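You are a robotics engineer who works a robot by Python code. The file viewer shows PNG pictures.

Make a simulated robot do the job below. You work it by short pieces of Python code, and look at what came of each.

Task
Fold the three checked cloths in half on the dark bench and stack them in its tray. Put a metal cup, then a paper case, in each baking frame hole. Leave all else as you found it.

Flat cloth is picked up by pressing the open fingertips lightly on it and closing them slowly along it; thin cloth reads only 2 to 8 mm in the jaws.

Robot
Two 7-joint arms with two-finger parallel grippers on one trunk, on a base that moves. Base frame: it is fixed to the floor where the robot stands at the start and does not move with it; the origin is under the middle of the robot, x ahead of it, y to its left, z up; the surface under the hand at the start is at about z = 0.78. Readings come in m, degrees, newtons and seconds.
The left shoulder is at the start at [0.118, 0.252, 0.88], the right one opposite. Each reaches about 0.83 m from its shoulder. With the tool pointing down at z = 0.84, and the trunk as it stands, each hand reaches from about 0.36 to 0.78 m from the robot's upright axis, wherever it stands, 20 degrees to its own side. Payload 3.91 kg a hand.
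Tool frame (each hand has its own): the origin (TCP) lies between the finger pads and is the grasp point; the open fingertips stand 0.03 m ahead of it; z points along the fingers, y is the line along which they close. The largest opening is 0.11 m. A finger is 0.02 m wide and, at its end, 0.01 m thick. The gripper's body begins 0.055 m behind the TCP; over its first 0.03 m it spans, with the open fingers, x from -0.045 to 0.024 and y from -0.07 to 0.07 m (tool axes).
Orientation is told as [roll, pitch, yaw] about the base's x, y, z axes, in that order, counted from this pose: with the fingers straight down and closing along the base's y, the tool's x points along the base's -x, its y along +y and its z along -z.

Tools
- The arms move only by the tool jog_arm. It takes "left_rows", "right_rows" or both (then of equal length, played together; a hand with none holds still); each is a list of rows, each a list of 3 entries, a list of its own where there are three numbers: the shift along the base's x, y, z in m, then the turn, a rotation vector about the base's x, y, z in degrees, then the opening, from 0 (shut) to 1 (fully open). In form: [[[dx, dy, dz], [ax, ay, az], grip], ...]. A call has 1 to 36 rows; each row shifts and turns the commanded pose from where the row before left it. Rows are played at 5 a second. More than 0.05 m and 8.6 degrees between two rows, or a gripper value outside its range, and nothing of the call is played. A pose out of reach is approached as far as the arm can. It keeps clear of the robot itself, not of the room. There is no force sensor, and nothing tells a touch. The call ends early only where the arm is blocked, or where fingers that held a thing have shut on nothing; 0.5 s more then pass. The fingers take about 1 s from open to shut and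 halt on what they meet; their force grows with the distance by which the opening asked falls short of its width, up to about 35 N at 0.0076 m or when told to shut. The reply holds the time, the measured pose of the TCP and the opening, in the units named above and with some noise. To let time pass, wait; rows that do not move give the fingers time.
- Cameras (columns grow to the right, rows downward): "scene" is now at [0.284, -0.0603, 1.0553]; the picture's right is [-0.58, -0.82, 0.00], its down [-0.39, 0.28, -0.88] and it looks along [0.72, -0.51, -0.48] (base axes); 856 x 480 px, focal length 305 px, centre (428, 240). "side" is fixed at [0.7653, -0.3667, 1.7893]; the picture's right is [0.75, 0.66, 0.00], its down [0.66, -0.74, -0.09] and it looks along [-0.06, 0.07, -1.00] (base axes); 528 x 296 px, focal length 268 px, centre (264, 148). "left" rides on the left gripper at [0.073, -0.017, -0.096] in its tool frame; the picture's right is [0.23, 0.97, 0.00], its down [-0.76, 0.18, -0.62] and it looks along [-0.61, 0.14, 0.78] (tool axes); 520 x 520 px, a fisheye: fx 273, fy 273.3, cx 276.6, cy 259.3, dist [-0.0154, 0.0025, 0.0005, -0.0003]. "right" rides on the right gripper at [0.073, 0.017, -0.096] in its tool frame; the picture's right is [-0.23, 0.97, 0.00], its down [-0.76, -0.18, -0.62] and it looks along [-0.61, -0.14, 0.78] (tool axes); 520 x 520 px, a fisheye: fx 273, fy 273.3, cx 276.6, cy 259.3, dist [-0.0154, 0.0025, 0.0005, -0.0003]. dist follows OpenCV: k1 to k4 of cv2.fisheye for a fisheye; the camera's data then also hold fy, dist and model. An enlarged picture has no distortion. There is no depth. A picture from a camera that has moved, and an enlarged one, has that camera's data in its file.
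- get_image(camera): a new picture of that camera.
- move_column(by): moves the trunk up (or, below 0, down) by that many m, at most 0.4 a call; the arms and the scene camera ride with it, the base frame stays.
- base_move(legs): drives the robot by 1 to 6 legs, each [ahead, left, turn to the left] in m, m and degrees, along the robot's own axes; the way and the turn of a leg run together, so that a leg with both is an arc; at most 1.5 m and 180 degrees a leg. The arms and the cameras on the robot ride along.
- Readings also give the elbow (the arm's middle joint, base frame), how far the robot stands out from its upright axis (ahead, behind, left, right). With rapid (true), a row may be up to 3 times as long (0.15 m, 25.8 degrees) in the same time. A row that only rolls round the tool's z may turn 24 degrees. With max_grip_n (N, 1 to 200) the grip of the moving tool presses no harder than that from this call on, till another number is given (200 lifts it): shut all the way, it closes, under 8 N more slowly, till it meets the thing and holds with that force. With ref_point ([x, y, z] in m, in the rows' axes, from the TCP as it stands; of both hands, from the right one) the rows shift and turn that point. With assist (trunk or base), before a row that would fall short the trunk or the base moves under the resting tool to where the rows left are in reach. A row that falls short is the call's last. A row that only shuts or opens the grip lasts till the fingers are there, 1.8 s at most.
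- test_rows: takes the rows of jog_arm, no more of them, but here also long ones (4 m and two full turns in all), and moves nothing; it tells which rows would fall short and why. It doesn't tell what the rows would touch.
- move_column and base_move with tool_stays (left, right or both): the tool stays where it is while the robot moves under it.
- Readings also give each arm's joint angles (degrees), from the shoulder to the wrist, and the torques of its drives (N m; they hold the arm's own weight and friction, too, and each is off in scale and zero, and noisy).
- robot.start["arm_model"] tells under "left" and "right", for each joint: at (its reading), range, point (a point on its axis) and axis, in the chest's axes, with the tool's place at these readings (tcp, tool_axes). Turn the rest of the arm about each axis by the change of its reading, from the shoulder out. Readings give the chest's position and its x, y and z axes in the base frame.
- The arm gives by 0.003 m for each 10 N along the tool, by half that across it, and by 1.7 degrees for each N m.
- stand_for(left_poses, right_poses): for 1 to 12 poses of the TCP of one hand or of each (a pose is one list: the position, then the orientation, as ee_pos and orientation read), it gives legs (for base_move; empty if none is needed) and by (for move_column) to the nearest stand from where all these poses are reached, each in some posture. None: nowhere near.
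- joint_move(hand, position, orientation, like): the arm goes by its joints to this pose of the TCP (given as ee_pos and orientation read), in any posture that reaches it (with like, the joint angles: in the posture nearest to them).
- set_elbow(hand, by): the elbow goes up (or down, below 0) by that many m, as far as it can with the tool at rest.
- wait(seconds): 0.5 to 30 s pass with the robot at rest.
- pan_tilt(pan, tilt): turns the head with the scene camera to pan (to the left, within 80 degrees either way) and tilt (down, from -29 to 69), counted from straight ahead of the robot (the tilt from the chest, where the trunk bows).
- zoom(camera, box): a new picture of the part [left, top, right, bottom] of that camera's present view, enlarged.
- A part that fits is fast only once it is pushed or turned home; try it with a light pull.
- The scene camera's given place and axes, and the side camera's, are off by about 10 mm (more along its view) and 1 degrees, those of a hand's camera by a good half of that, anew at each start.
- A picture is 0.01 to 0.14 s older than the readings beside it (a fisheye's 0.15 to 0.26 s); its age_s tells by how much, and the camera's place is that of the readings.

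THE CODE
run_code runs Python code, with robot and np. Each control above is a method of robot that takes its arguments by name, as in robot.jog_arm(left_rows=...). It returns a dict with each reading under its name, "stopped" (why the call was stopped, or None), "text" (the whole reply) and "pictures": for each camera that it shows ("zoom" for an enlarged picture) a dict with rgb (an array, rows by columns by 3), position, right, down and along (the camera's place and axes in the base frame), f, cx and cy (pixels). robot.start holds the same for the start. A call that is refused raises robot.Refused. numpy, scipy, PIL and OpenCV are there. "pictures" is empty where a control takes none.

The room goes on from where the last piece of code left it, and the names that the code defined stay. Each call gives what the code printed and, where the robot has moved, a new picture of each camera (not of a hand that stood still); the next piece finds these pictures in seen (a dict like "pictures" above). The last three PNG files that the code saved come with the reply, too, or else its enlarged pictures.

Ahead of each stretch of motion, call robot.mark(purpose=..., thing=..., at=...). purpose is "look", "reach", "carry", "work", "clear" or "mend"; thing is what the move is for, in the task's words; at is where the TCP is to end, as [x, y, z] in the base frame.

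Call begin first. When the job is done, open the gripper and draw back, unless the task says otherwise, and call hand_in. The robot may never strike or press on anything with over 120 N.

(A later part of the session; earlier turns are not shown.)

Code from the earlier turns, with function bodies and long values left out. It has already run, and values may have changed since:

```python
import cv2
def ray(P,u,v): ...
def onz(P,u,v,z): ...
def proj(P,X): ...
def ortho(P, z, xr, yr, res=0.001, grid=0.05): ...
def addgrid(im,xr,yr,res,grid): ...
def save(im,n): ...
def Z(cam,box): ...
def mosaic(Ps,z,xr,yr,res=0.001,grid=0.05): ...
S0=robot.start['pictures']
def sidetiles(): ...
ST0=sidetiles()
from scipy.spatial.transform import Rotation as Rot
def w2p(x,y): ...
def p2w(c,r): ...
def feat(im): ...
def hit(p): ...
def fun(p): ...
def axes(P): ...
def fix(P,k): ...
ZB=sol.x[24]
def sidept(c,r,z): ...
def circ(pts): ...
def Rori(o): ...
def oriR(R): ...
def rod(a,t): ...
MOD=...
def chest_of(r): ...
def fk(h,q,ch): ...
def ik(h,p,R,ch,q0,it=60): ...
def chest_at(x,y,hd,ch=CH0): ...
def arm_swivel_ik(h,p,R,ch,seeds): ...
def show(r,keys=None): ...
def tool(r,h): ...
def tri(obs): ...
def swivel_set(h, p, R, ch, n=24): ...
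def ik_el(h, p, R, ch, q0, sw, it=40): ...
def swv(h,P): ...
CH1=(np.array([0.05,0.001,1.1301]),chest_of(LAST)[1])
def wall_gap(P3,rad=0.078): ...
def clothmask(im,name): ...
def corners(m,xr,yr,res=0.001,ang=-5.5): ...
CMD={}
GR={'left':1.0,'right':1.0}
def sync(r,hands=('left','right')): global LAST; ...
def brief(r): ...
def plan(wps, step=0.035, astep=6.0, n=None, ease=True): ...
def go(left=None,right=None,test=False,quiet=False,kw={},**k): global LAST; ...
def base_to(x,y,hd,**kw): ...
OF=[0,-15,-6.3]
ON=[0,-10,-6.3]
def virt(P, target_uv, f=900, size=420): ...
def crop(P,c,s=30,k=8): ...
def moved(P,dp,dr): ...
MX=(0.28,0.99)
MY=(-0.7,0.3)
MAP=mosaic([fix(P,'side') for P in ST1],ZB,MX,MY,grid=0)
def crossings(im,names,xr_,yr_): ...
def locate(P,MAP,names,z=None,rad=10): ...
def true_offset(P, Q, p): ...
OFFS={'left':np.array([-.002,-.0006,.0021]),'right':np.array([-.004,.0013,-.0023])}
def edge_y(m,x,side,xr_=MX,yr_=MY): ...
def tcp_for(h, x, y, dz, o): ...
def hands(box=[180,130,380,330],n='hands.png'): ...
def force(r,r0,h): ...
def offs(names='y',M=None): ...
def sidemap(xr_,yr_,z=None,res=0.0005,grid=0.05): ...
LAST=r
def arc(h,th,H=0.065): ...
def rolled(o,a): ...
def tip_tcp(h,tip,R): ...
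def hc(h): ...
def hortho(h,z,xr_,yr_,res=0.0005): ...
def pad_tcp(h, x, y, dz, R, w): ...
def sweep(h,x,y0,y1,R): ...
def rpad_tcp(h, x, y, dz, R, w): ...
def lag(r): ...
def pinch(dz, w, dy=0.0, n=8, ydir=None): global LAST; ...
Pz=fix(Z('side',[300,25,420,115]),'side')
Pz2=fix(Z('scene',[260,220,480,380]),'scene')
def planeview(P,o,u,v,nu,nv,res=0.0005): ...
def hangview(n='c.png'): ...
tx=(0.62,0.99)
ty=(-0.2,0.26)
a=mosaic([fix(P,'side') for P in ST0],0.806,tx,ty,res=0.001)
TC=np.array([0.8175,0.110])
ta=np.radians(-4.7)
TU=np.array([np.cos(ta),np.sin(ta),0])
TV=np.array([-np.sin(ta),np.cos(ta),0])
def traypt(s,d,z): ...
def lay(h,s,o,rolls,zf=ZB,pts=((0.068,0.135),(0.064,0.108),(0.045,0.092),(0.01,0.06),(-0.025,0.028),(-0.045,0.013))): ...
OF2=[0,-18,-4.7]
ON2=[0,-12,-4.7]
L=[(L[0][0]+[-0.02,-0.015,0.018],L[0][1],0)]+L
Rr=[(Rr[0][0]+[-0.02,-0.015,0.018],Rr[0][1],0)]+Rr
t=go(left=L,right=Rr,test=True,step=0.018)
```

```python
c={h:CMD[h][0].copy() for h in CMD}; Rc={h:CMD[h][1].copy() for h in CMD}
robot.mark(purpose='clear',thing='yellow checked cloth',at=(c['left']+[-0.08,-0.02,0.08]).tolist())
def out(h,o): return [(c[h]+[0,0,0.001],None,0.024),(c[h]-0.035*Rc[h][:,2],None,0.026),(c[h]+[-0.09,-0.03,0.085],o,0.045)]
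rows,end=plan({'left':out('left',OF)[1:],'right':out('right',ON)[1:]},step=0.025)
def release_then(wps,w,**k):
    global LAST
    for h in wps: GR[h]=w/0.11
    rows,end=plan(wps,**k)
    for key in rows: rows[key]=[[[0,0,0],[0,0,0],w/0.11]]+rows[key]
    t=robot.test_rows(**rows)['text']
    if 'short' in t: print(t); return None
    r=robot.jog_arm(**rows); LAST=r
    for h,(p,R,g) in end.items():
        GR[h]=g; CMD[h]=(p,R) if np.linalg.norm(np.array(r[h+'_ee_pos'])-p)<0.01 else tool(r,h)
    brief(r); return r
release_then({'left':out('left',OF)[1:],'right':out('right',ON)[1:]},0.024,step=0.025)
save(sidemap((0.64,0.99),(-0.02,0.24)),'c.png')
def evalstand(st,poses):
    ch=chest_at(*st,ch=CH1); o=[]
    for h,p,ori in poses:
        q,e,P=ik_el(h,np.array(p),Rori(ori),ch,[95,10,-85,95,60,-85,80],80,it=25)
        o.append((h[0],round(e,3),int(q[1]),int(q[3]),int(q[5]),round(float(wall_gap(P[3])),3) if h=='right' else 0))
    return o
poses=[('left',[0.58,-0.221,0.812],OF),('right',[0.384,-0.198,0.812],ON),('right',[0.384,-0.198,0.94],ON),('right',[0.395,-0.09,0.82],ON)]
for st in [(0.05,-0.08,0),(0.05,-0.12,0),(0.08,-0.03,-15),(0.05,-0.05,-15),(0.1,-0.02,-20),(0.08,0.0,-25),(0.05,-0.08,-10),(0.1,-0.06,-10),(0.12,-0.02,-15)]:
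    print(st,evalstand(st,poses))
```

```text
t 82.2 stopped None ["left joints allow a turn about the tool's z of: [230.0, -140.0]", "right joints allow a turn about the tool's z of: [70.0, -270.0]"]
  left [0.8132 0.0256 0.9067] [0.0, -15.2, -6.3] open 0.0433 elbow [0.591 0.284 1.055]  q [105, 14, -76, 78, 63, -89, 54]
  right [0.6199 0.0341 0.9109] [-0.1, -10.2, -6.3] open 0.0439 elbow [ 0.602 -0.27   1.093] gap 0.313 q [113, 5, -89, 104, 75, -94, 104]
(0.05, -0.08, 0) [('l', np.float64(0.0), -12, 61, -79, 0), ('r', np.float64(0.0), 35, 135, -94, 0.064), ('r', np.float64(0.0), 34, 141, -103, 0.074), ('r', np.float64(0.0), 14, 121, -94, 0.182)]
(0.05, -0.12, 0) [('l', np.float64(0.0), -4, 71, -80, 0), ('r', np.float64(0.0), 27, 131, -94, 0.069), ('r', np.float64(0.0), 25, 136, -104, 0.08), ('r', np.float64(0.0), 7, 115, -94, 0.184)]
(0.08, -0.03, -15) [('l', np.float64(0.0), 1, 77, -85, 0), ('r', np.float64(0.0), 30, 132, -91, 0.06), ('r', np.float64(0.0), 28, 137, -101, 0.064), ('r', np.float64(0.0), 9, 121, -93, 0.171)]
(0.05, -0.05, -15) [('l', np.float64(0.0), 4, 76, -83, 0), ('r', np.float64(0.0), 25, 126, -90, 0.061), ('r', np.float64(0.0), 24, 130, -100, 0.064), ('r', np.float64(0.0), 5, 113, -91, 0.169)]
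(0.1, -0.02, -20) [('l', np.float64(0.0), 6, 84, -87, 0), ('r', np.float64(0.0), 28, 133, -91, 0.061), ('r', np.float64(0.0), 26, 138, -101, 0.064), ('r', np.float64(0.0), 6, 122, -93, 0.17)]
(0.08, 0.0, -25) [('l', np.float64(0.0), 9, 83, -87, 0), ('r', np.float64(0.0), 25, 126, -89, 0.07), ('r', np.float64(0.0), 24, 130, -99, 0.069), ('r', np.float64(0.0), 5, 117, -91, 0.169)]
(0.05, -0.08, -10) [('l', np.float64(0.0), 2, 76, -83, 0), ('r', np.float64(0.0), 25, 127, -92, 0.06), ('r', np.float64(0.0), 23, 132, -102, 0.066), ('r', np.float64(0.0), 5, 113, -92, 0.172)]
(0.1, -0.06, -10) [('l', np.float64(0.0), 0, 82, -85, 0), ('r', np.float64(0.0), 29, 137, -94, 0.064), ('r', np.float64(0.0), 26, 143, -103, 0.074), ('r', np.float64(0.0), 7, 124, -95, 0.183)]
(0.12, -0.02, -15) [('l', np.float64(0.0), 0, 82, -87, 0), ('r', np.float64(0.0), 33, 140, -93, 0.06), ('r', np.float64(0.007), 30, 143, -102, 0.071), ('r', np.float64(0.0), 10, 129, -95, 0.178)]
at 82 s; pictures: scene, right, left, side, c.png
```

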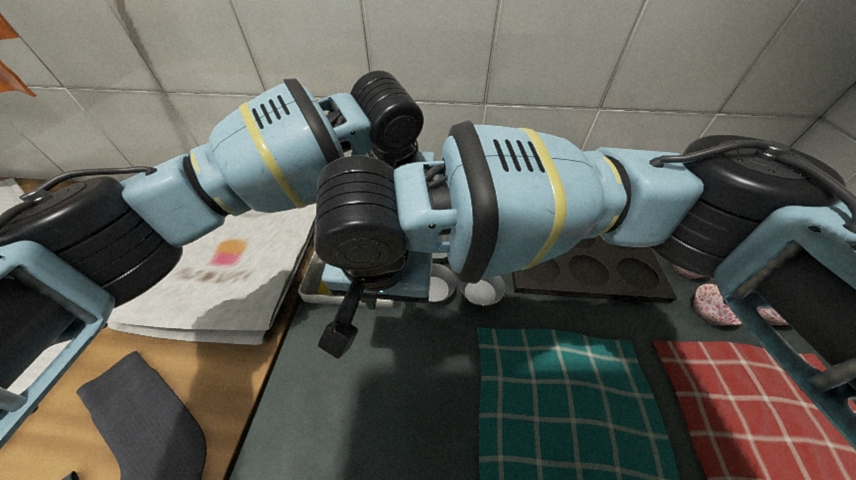

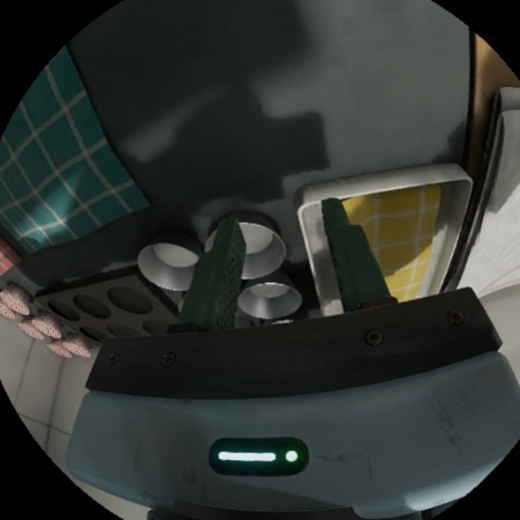

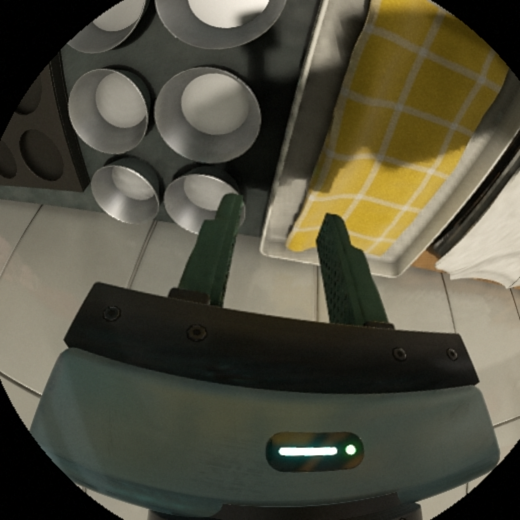

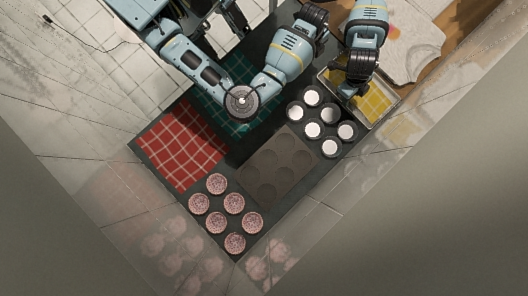

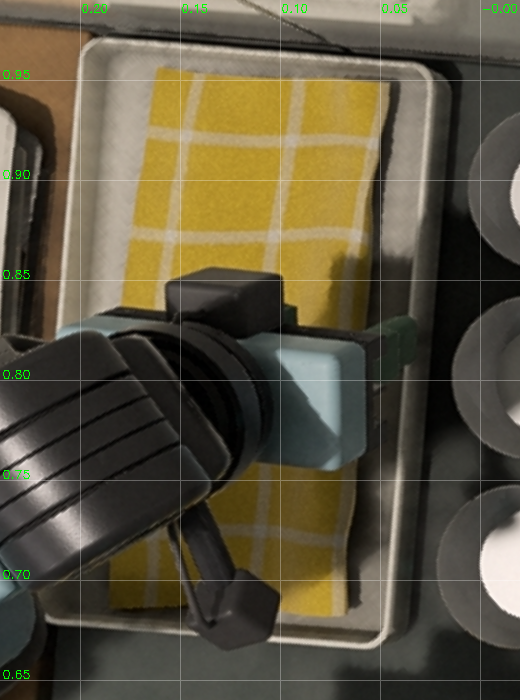

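```python
mt=clothmask(MAP,'t')
def xedge(m,y,side):
    r=np.nonzero(m[:,int(round((MY[1]-y)/.001))])[0]; return MX[1]-(r.min() if side=='F' else r.max())*.001
print([(x,round((edge_y(mt,x,'L')+edge_y(mt,x,'R'))/2,4)) for x in (0.6,0.59,0.5,0.39,0.37)],xedge(mt,-0.2235,'F'),xedge(mt,-0.1935,'N'))
gF=(0.592,-0.2205); gN=(0.391,-0.1975)
hF=tcp_for('left',*gF,0.03,OF); hN=tcp_for('right',*gN,0.03,ON)
robot.mark(purpose='reach',thing='teal checked cloth, its middle line',at=hF.tolist())
base_to(0.05,-0.115,0)
L=[(hF+[0.01,0.02,0.035],OF,0.048),(hF,OF,0.048)]; Rr=[(hN+[0.01,0.02,0.035],ON,0.048),(hN,ON,0.048)]
t=go(left=L,right=Rr,test=True,step=0.03)
if 'short' not in t:
    go(left=L,right=Rr,step=0.03)
    o=offs('t')
```

```text
[(0.6, np.float64(-0.224)), (0.59, np.float64(-0.2235)), (0.5, np.float64(-0.216)), (0.39, np.float64(-0.199)), (0.37, np.float64(-0.1955))] 0.627 0.358
base [0.0471, -0.1201, 0.0] chest [0.0959, -0.1174, 1.1313]
t 84.0 stopped None []
  left [ 0.6591 -0.0719  0.9075] [0.0, -15.1, -6.4] open 0.0433 elbow [0.437 0.187 1.055]  q [105, 14, -76, 78, 63, -89, 54]
  right [ 0.4663 -0.0637  0.9116] [0.0, -10.0, -6.3] open 0.0439 elbow [ 0.447 -0.368  1.092] gap 0.203 q [113, 5, -89, 103, 76, -94, 104]
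test 8 rows: every row is in reach
t 86.2 stopped None ["left joints allow a turn about the tool's z of: [240.0, -120.0]", "right joints allow a turn about the tool's z of: [70.0, -300.0]"]
  left [ 0.5866 -0.2189  0.8411] [0.0, -15.2, -6.3] open 0.0462 elbow [0.425 0.074 1.019]  q [99, -5, -82, 71, 55, -87, 68]
  right [ 0.3892 -0.1984  0.8465] [0.0, -10.0, -6.3] open 0.0468 elbow [ 0.415 -0.497  1.051] gap 0.072 q [106, 28, -97, 133, 64, -92, 112]
left 12 0.56 tip offset mm [-1.7  0.5  1.2]
right 11 0.5 tip offset mm [-2.3  1.8 -2.8]
at 86 s; pictures: scene, right, left, side
```

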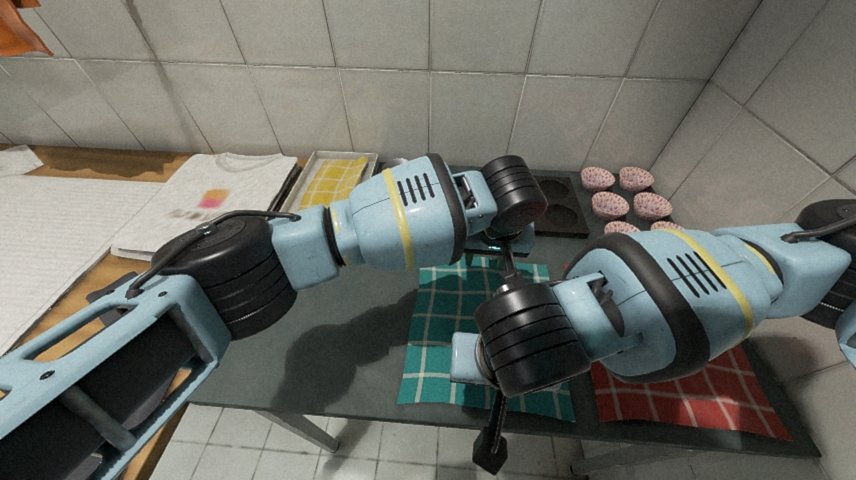

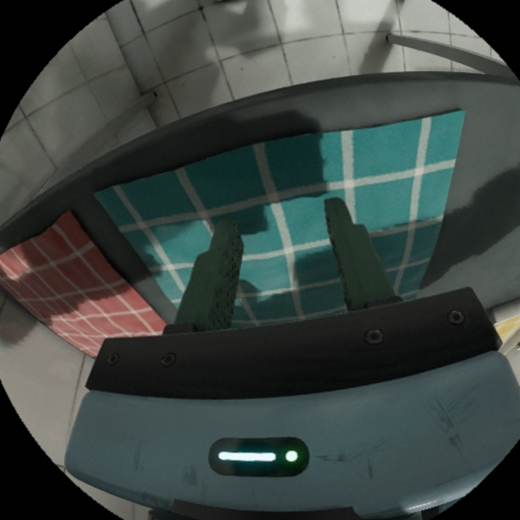

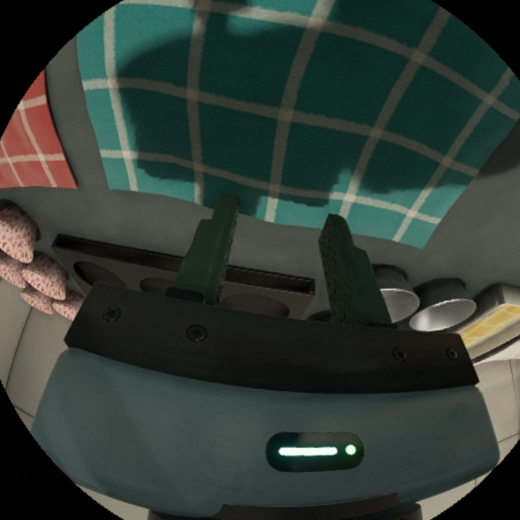

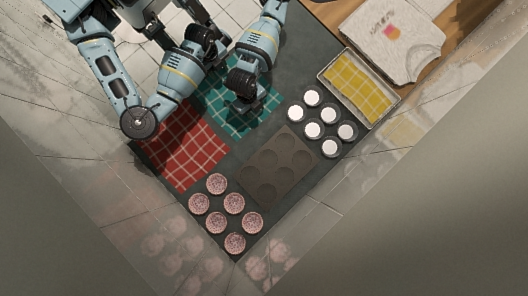

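```python
OFFS.update(o)
pF=tcp_for('left',0.592,-0.2215,-0.0035,OF); pN=tcp_for('right',0.392,-0.198,-0.003,ON)
robot.mark(purpose='work',thing='teal checked cloth: pinch its middle line',at=pF.tolist())
r0=LAST
r=go(left=[(pF,OF,0.048)],right=[(pN,ON,0.048)],n=5); lag(r)
dz={h:float(np.clip(-(0.0033-(r[h+'_ee_pos'][2]-CMD[h][0][2])),-0.003,0)) for h in CMD}; print(dz)
r=pinch(dz,0.048); lag(r)
bt=(0.30,0.67); btY=(-0.39,-0.02)
hands([130,60,430,360]); save(sidemap(bt,btY),'a.png')
```

```text
t 87.6 stopped None ["left joints allow a turn about the tool's z of: [240.0, -120.0]", "right joints allow a turn about the tool's z of: [80.0, -310.0]"]
  left [ 0.5859 -0.2212  0.8106] [0.2, -15.3, -6.4] open 0.0464 elbow [0.419 0.069 1.005]  q [96, -6, -83, 68, 52, -84, 67]
  right [ 0.3883 -0.199   0.8143] [0.0, -10.0, -6.3] open 0.0468 elbow [ 0.41  -0.497  1.036] gap 0.071 q [103, 28, -101, 131, 59, -89, 112]
left lag mm [-0.  -0.1  1.4] F [0.4 0.8 4.2]
right lag mm [-0.8  0.2  0.8] F [ 0.1 -1.   1.6]
{'left': -0.0019152953412961164, 'right': -0.002490507674113215}
t 94.8 stopped None ["left joints allow a turn about the tool's z of: [240.0, -120.0]", "right joints allow a turn about the tool's z of: [80.0, -310.0]"]
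  left [ 0.5859 -0.2213  0.8105] [0.0, -15.3, -6.3] open 0.005 elbow [0.419 0.069 1.004]  q [96, -6, -83, 68, 52, -84, 67]
  right [ 0.3885 -0.1986  0.8141] [0.2, -9.9, -6.0] open 0.004 elbow [ 0.41  -0.498  1.035] gap 0.070 q [103, 28, -101, 131, 59, -89, 112]
left lag mm [-0.  -0.2  4. ] F [-0.2  1.6  7.1]
right lag mm [-0.6  0.6  3.9] F [-1.5 -0.3  9.5]
at 95 s; pictures: scene, right, left, side, hands.png, a.png
```

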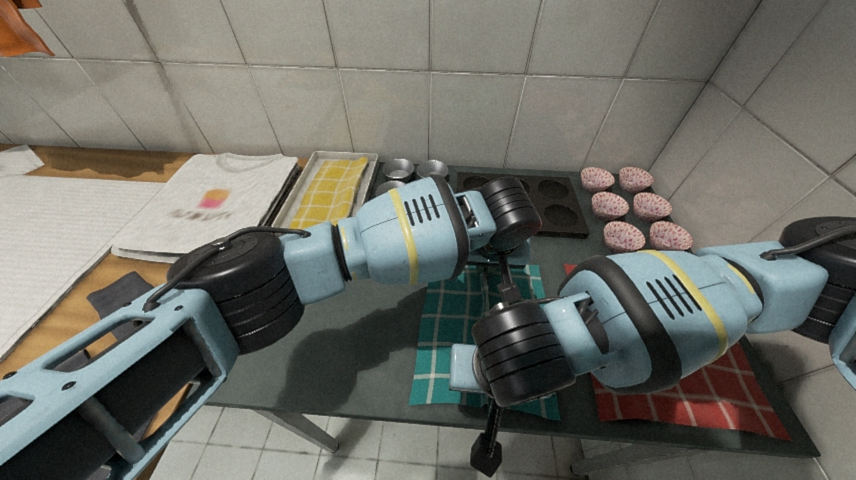

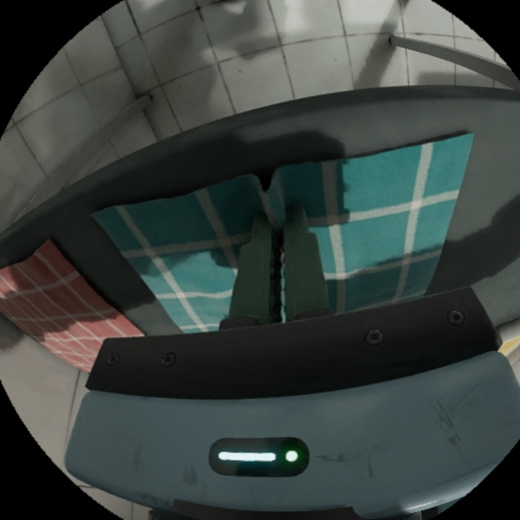

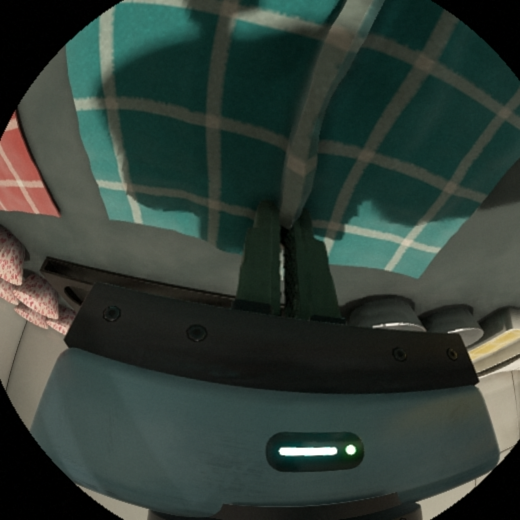

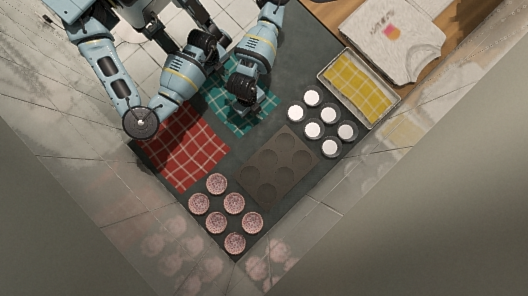

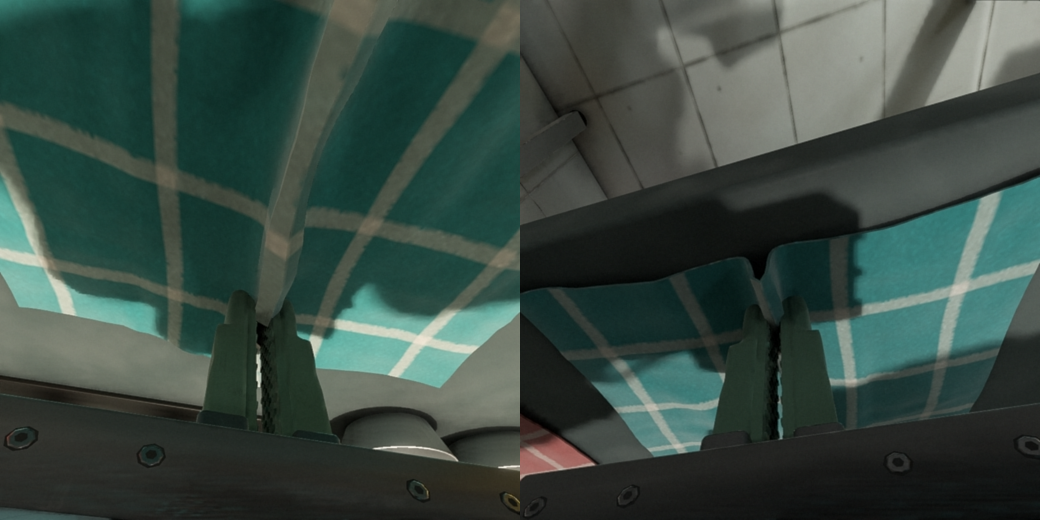

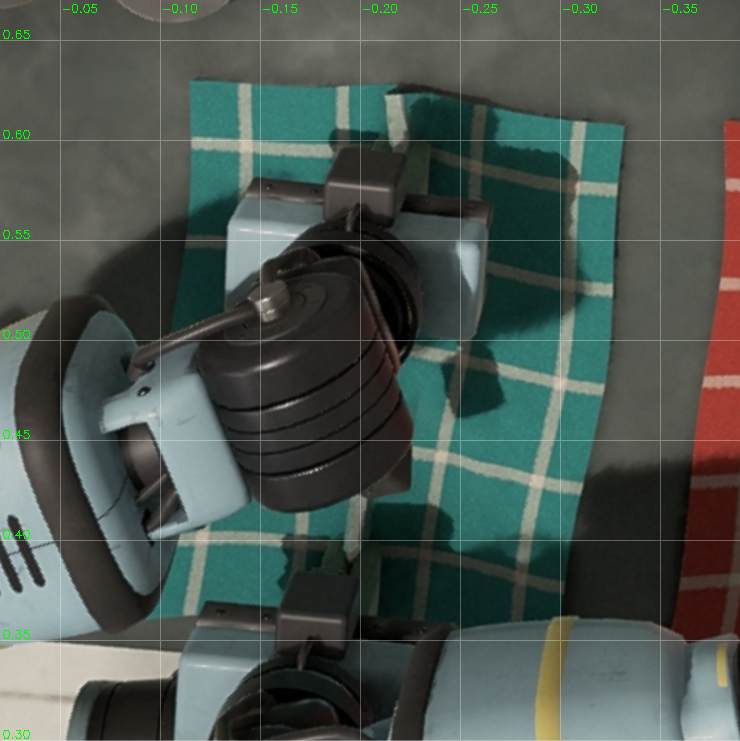

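```python
def benchfold(h,g,o,lf=np.array([0.11,0.994,0]),fw=0.015):
    pts=[(0,0.03,0),(0.0,0.08,0.3),(0.003,0.122,0.8),(0.018,0.126,1),(0.036,0.104,1),(0.075,0.065,1),(0.112,0.028,1),(0.13,0.01,1)]
    return [(tip_tcp(h,np.array([g[0]+fw*f,g[1],ZB+z])+lf*d,Rori(o)),o,0) for d,z,f in pts]
sync(LAST)
L=benchfold('left',(0.592,-0.2215),OF); Rr=benchfold('right',(0.392,-0.198),ON)
robot.mark(purpose='work',thing='teal checked cloth: fold it in half on the bench',at=L[-1][0].tolist())
t=go(left=L,right=Rr,test=True,step=0.02)
if 'short' not in t:
    go(left=L,right=Rr,step=0.02)
    hands([130,60,430,360]); save(sidemap((0.32,0.69),(-0.3,0.05)),'a.png')
```

```text
test 19 rows: every row is in reach
t 99.1 stopped None ["left joints allow a turn about the tool's z of: [240.0, -130.0]", "right joints allow a turn about the tool's z of: [80.0, -290.0]"]
  left [ 0.6155 -0.0918  0.8154] [-0.1, -14.7, -6.3] open 0.0021 elbow [0.421 0.185 1.003]  q [96, 14, -80, 83, 55, -84, 61]
  right [ 0.4196 -0.0704  0.821 ] [-0.4, -9.9, -6.5] open 0.0021 elbow [ 0.437 -0.369  1.037] gap 0.201 q [104, 5, -98, 108, 65, -90, 112]
at 99 s; pictures: scene, right, left, side, hands.png, a.png
```

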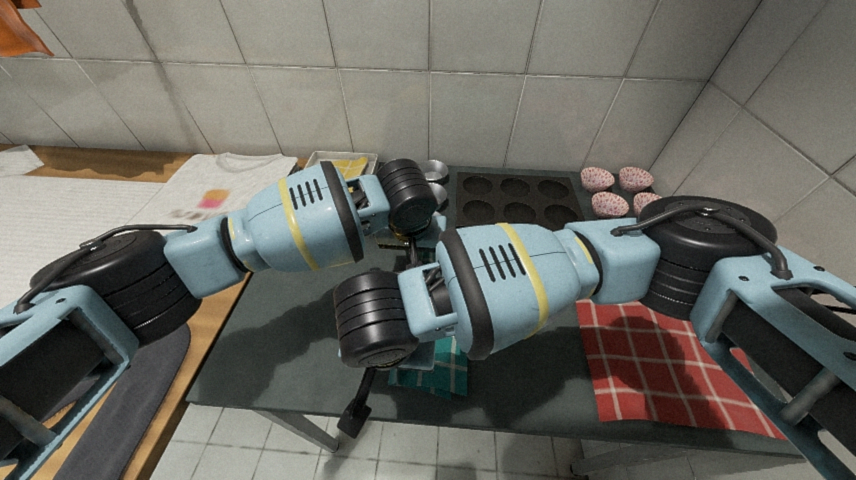

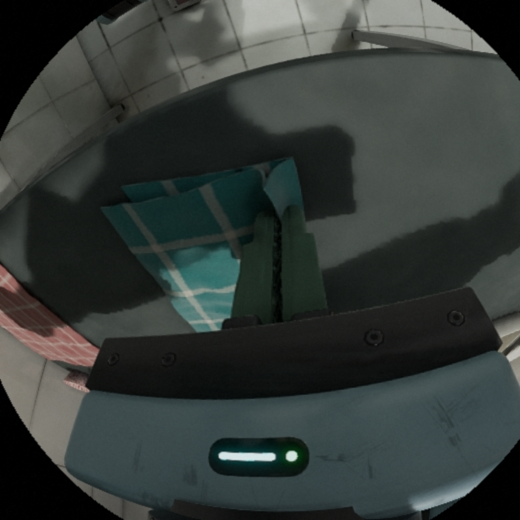

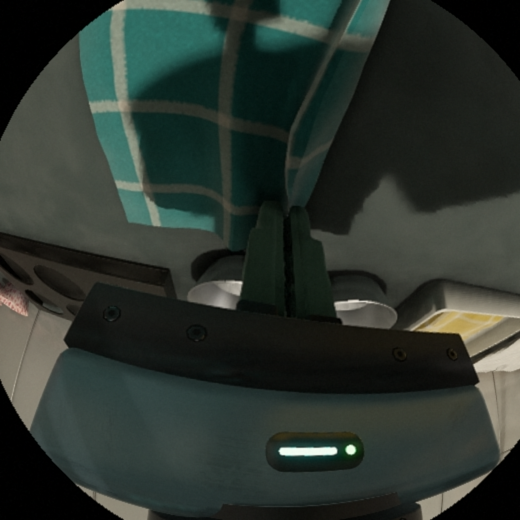

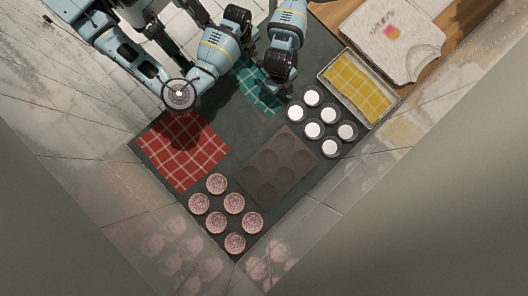

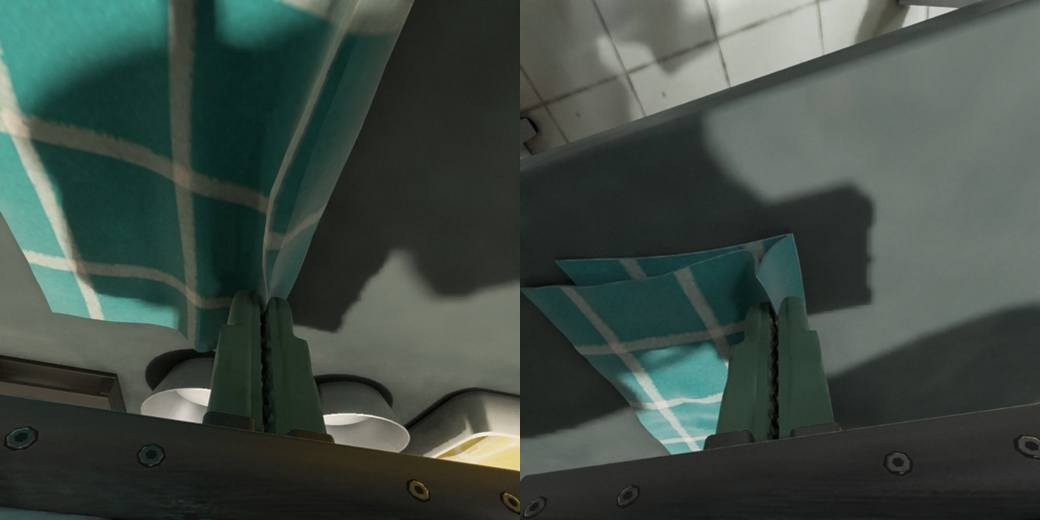

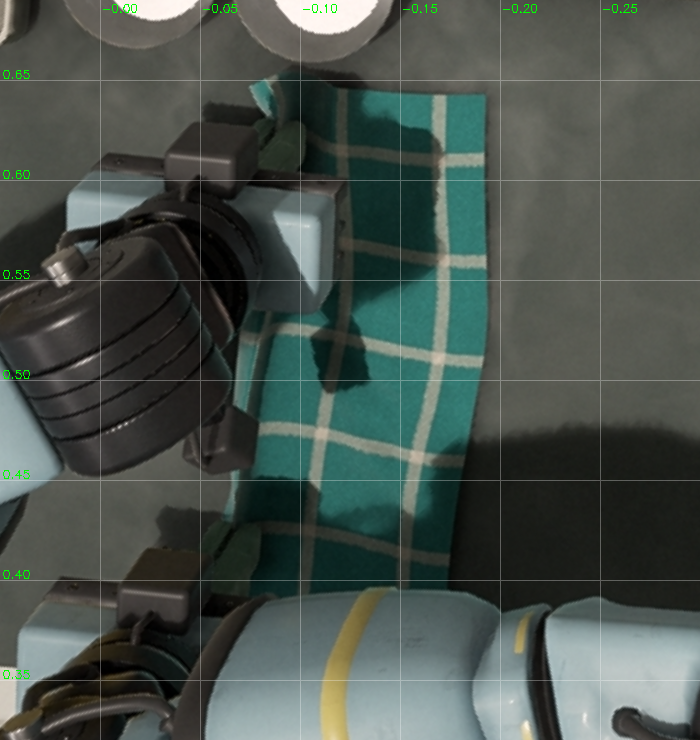

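```python
def lift_to_tray():
    c={h:CMD[h][0].copy() for h in CMD}
    D=[np.array(d) for d in ([-0.003,-0.002,0.03],[-0.008,0.0,0.09],[-0.004,0.02,0.138],[0.035,0.055,0.153])]
    L=[(c['left']+d,OF,0) for d in D]; Rr=[(c['right']+d,ON,0) for d in D]
    t=go(left=L,right=Rr,test=True,step=0.024)
    if 'short' in t: return
    r=go(left=L,right=Rr,step=0.024)
    if r['left_opening']>0.001 and r['right_opening']>0.001:
        base_to(0.196,-0.022,0)
robot.mark(purpose='carry',thing='teal checked cloth to the tray',at=[0.904,0.056,0.826])
lift_to_tray()
hands([130,60,430,360],'b.png')
a=mosaic([fix(P,'side') for P in ST0],0.806,tx,ty,res=0.001)
save(np.hstack([a,hortho('left',0.806,tx,ty,0.001),hortho('right',0.806,tx,ty,0.001)]),'a.png'); hangview()
```

```text
test 11 rows: every row is in reach
t 101.8 stopped None ["left joints allow a turn about the tool's z of: [230.0, -130.0]", "right joints allow a turn about the tool's z of: [70.0, -200.0]"]
  left [ 0.6506 -0.0369  0.9689] [-0.1, -14.6, -6.2] open 0.0021 elbow [0.434 0.217 1.081]  q [109, 19, -71, 83, 67, -96, 53]
  right [ 0.4552 -0.0159  0.9738] [-0.3, -9.8, -6.5] open 0.0021 elbow [ 0.444 -0.318  1.139] gap 0.253 q [120, -4, -86, 96, 84, -97, 105]
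base [0.1954, -0.0211, 0.3] chest [0.2445, -0.0177, 1.1316]
t 103.9 stopped None []
  left [0.799  0.0636 0.9683] [-0.1, -14.5, -6.1] open 0.0021 elbow [0.582 0.317 1.081]  q [109, 19, -71, 83, 67, -96, 53]
  right [0.6023 0.0841 0.9735] [-0.4, -10.1, -6.4] open 0.0021 elbow [ 0.592 -0.218  1.139] gap 0.364 q [121, -4, -86, 96, 83, -97, 105]
{'left': array([0.80479762, 0.06321313, 0.94049959]), 'right': array([0.60518608, 0.08511031, 0.94120876])}
at 106 s; pictures: scene, right, left, side, b.png, a.png, c.png
```

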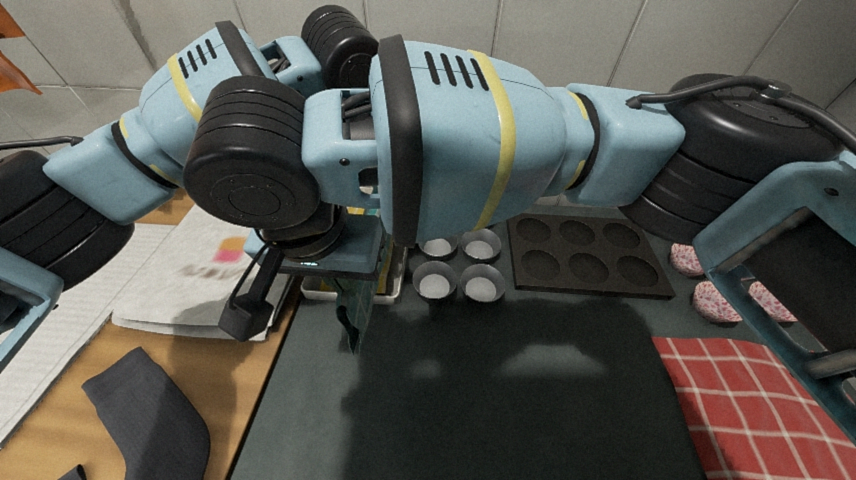

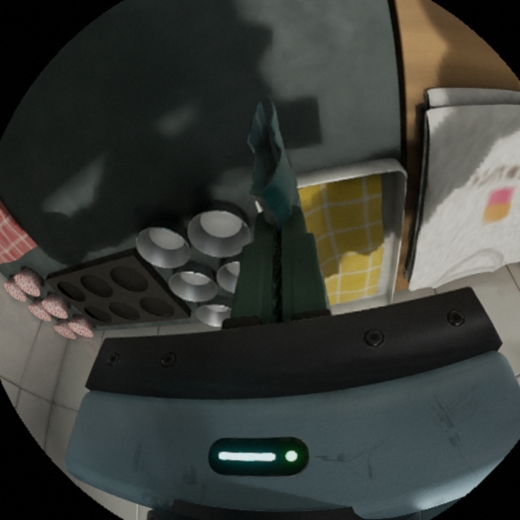

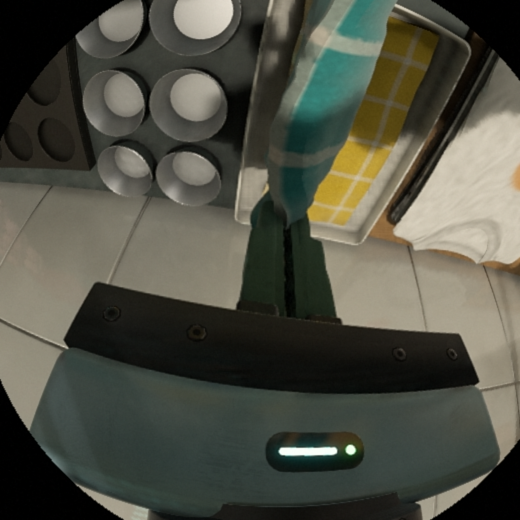

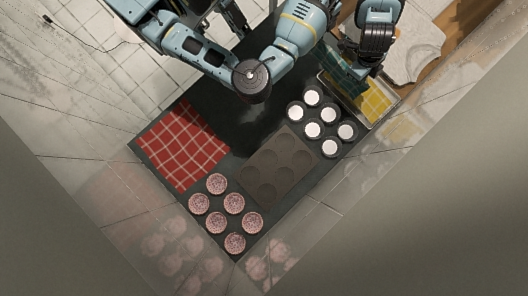

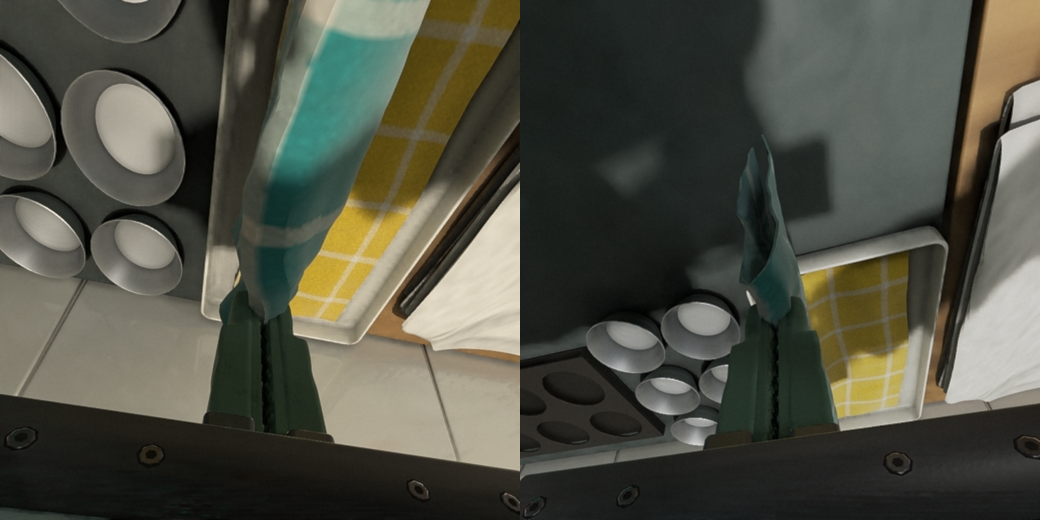

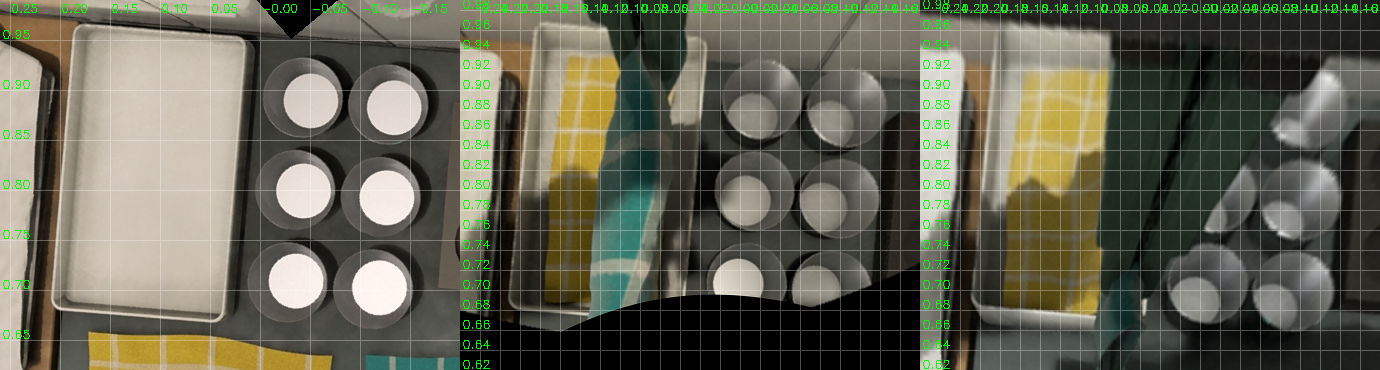

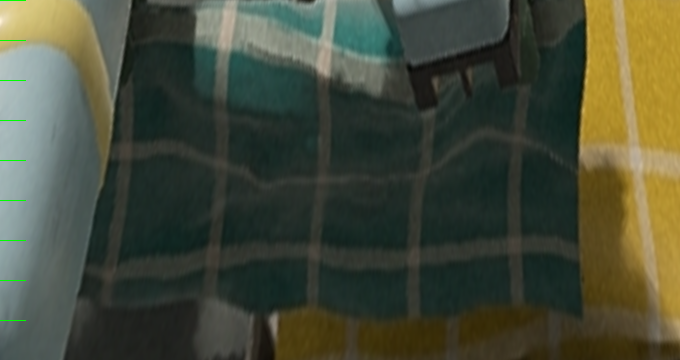

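```python
def lay_in(zf,name,sf=0.101,sn=-0.100,last=(-0.045,0.017)):
    pts=((0.068,0.135),(0.064,0.108),(0.045,0.092),(0.01,0.06),(-0.025,0.03),last)
    L=lay('left',sf,OF2,[0,0,0,3,5,5],zf,pts); Rr=lay('right',sn,ON2,[16]*6,zf,pts)
    L=[(L[0][0]+[-0.02,-0.015,0.014],L[0][1],0)]+L; Rr=[(Rr[0][0]+[-0.02,-0.015,0.014],Rr[0][1],0)]+Rr
    robot.mark(purpose='carry',thing=name+' into the tray',at=L[-1][0].tolist())
    t=go(left=L,right=Rr,test=True,step=0.018)
    if 'short' not in t:
        go(left=L,right=Rr,step=0.018)
        hands([130,60,430,360],'b.png'); save(sidemap((0.64,0.99),(-0.02,0.24)),'c.png')
lay_in(ZB+0.005,'teal checked cloth')
```

```text
test 24 rows: every row is in reach
t 111.4 stopped None ["left joints allow a turn about the tool's z of: [210.0, -140.0]", "right joints allow a turn about the tool's z of: [80.0, -200.0]"]
  left [0.9072 0.0543 0.8321] [4.9, -18.1, -4.9] open 0.0021 elbow [0.584 0.202 1.044]  q [103, -1, -77, 37, 56, -73, 35]
  right [0.7099 0.0637 0.8349] [15.9, -12.2, -4.8] open 0.0021 elbow [ 0.587 -0.281  1.043] gap 0.301 q [104, 7, -92, 87, 66, -69, 86]
at 111 s; pictures: scene, right, left, side, b.png, c.png
```

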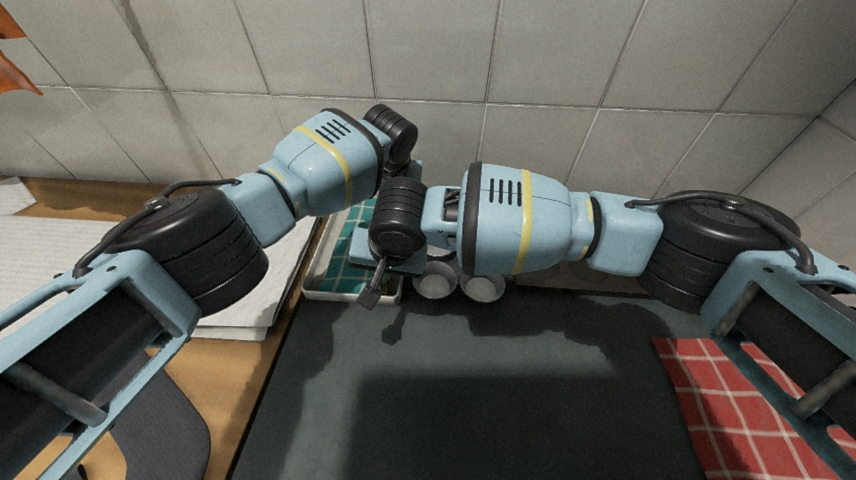

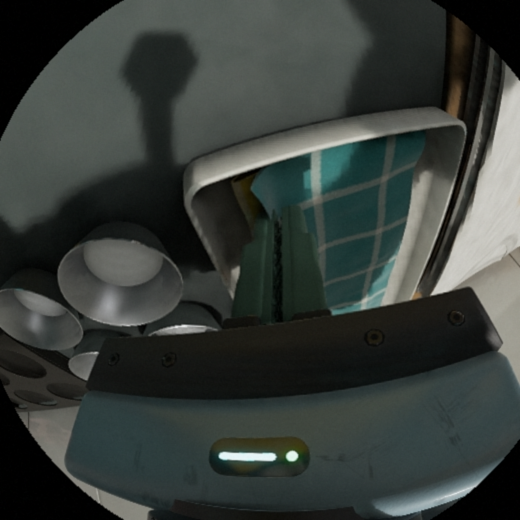

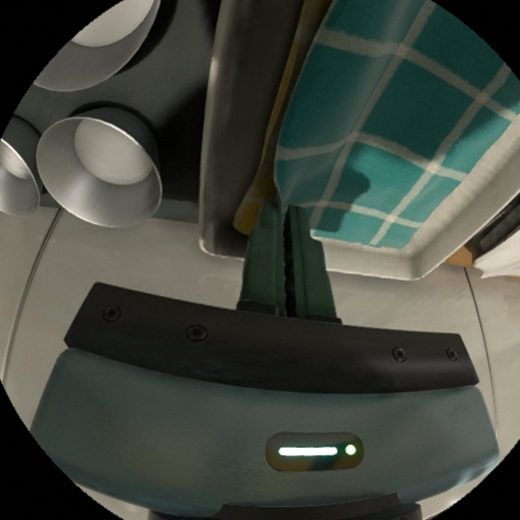

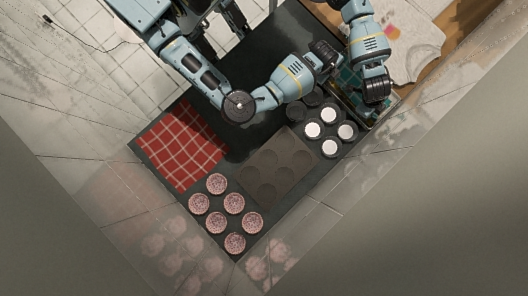

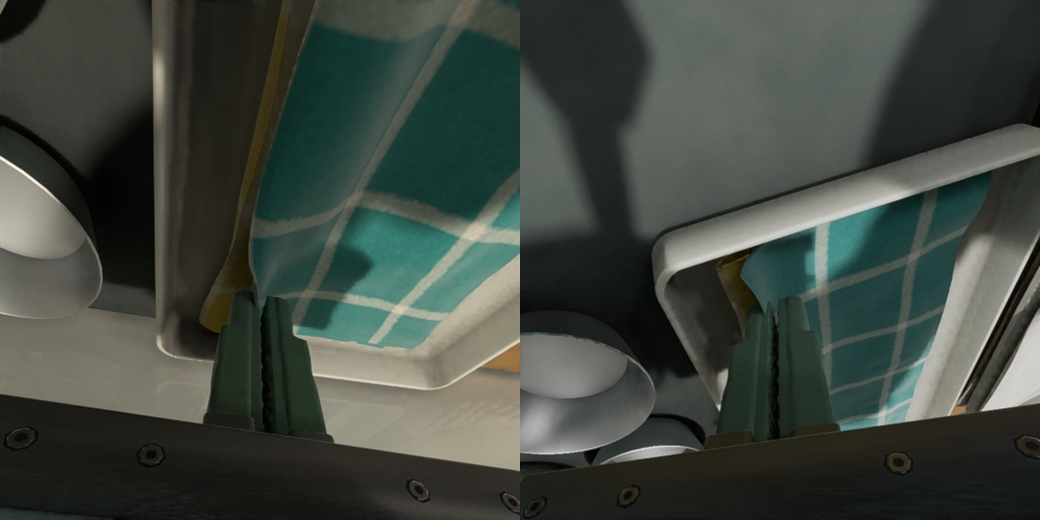

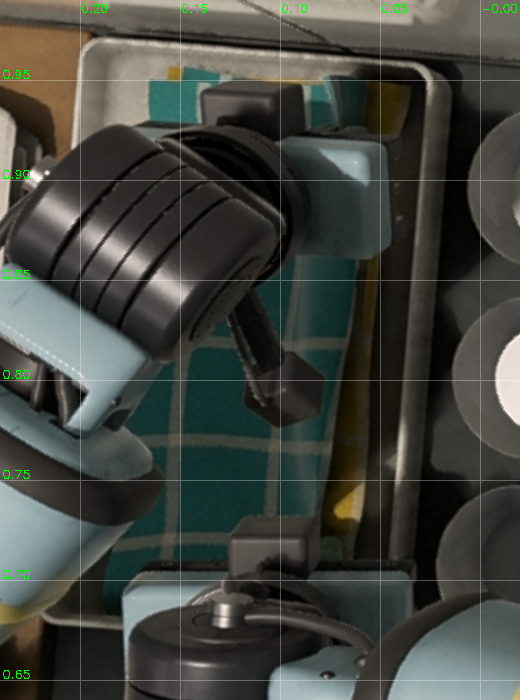

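```python
c={h:CMD[h][0].copy() for h in CMD}; Rc={h:CMD[h][1].copy() for h in CMD}
qa={h:np.array(LAST[h+'_joint angles']) for h in CMD}; cha=chest_of(LAST)
robot.mark(purpose='clear',thing='teal checked cloth',at=(c['left']+[-0.08,0.08,0.08]).tolist())
WL=[(c['left']-0.035*Rc['left'][:,2],None,0.026),(c['left']+[-0.09,0.07,0.085],OF,0.045)]
WR=[(c['right']-0.035*Rc['right'][:,2],None,0.026),(c['right']+[-0.07,-0.16,0.065],[0,-25,-6.3],0.02)]
rows_,_=plan({'left':WL,'right':WR},step=0.028)
def simrows(h,q,ch,rows,W=np.ones(7),sub=3):
    m=MOD[h]; q=np.array(q,float); p,R,P,A=fk(h,q,ch); out=[]
    for d,a,g in rows:
        for k in range(sub):
            p=p+np.array(d)/sub; R=Rot.from_rotvec(np.radians(a)/sub).as_matrix()@R
            for it in range(3):
                pp,RR,P,A=fk(h,q,ch); e=np.r_[p-pp,0.2*Rot.from_matrix(R@RR.T).as_rotvec()]
                J=np.r_[np.cross(A,pp-P).T,0.2*A.T]; w=W.copy()
                for _ in range(3):
                    dq=w*(J.T@np.linalg.solve((J*w)@J.T+1e-5*np.eye(6),e))
                    bad=((q>=m['rng'][:,1]-1e-6)&(dq>0))|((q<=m['rng'][:,0]+1e-6)&(dq<0))
                    if not bad.any(): break
                    w[bad]=0
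                q=np.clip(q+np.degrees(dq),m['rng'][:,0],m['rng'][:,1])
        pp,RR,P,A=fk(h,q,ch); out.append((q.copy(),P,np.linalg.norm(p-pp)))
    return out
r=release_then({'left':WL,'right':WR},0.024,step=0.028)
for h in CMD:
    o=simrows(h,qa[h],cha,rows_[h+'_rows']); print(h,'sim',o[-1][0].round(0),o[-1][1][3].round(3),'swivel start/sim/real',[round(swv(h,P)) for P in (fk(h,qa[h],cha)[2],o[-1][1],fk(h,r[h+'_joint angles'],cha)[2])])
cht=chest_at(0.046,-0.118,0,ch=CH1); q=[113,5,-89,103,76,-94,104]
o=simrows('right',q,cht,[[np.array([0.3892-0.4663,-0.1984+0.0637,0.8465-0.9116])/8,[0,0,0],0]]*8); print(o[-1][0].round(0),'real [106,28,-97,133,64,-92,112]')
q=[104,5,-98,108,65,-90,112]; o=simrows('right',q,cht,[[np.array([0.0356,0.0545,0.153])/8,[0,0,0],0]]*8); print(o[-1][0].round(0),'real [120,-4,-86,96,84,-97,105]')
save(sidemap((0.64,0.99),(-0.02,0.24)),'c.png')
```

```text
t 114.1 stopped None ["left joints allow a turn about the tool's z of: [220.0, -150.0]", "right joints allow a turn about the tool's z of: [80.0, -300.0]"]
  left [0.8159 0.1246 0.9168] [0.3, -15.2, -6.5] open 0.0449 elbow [0.564 0.357 1.053]  q [103, 26, -71, 84, 64, -90, 46]
  right [ 0.6391 -0.0964  0.9004] [0.1, -25.1, -6.0] open 0.021 elbow [ 0.573 -0.394  1.11 ] gap 0.186 q [116, 27, -98, 125, 60, -90, 106]
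left sim [103.  26. -71.  83.  64. -90.  46.] [0.564 0.357 1.052] swivel start/sim/real [73, 72, 73]
right sim [115.  27. -97. 124.  59. -91. 105.] [ 0.573 -0.393  1.105] swivel start/sim/real [83, 92, 93]
[106.  28. -98. 133.  65. -91. 113.] real [106,28,-97,133,64,-92,112]
[ 117.   -4.  -83.   96.   81. -100.  105.] real [120,-4,-86,96,84,-97,105]
at 114 s; pictures: scene, right, left, side, c.png
```

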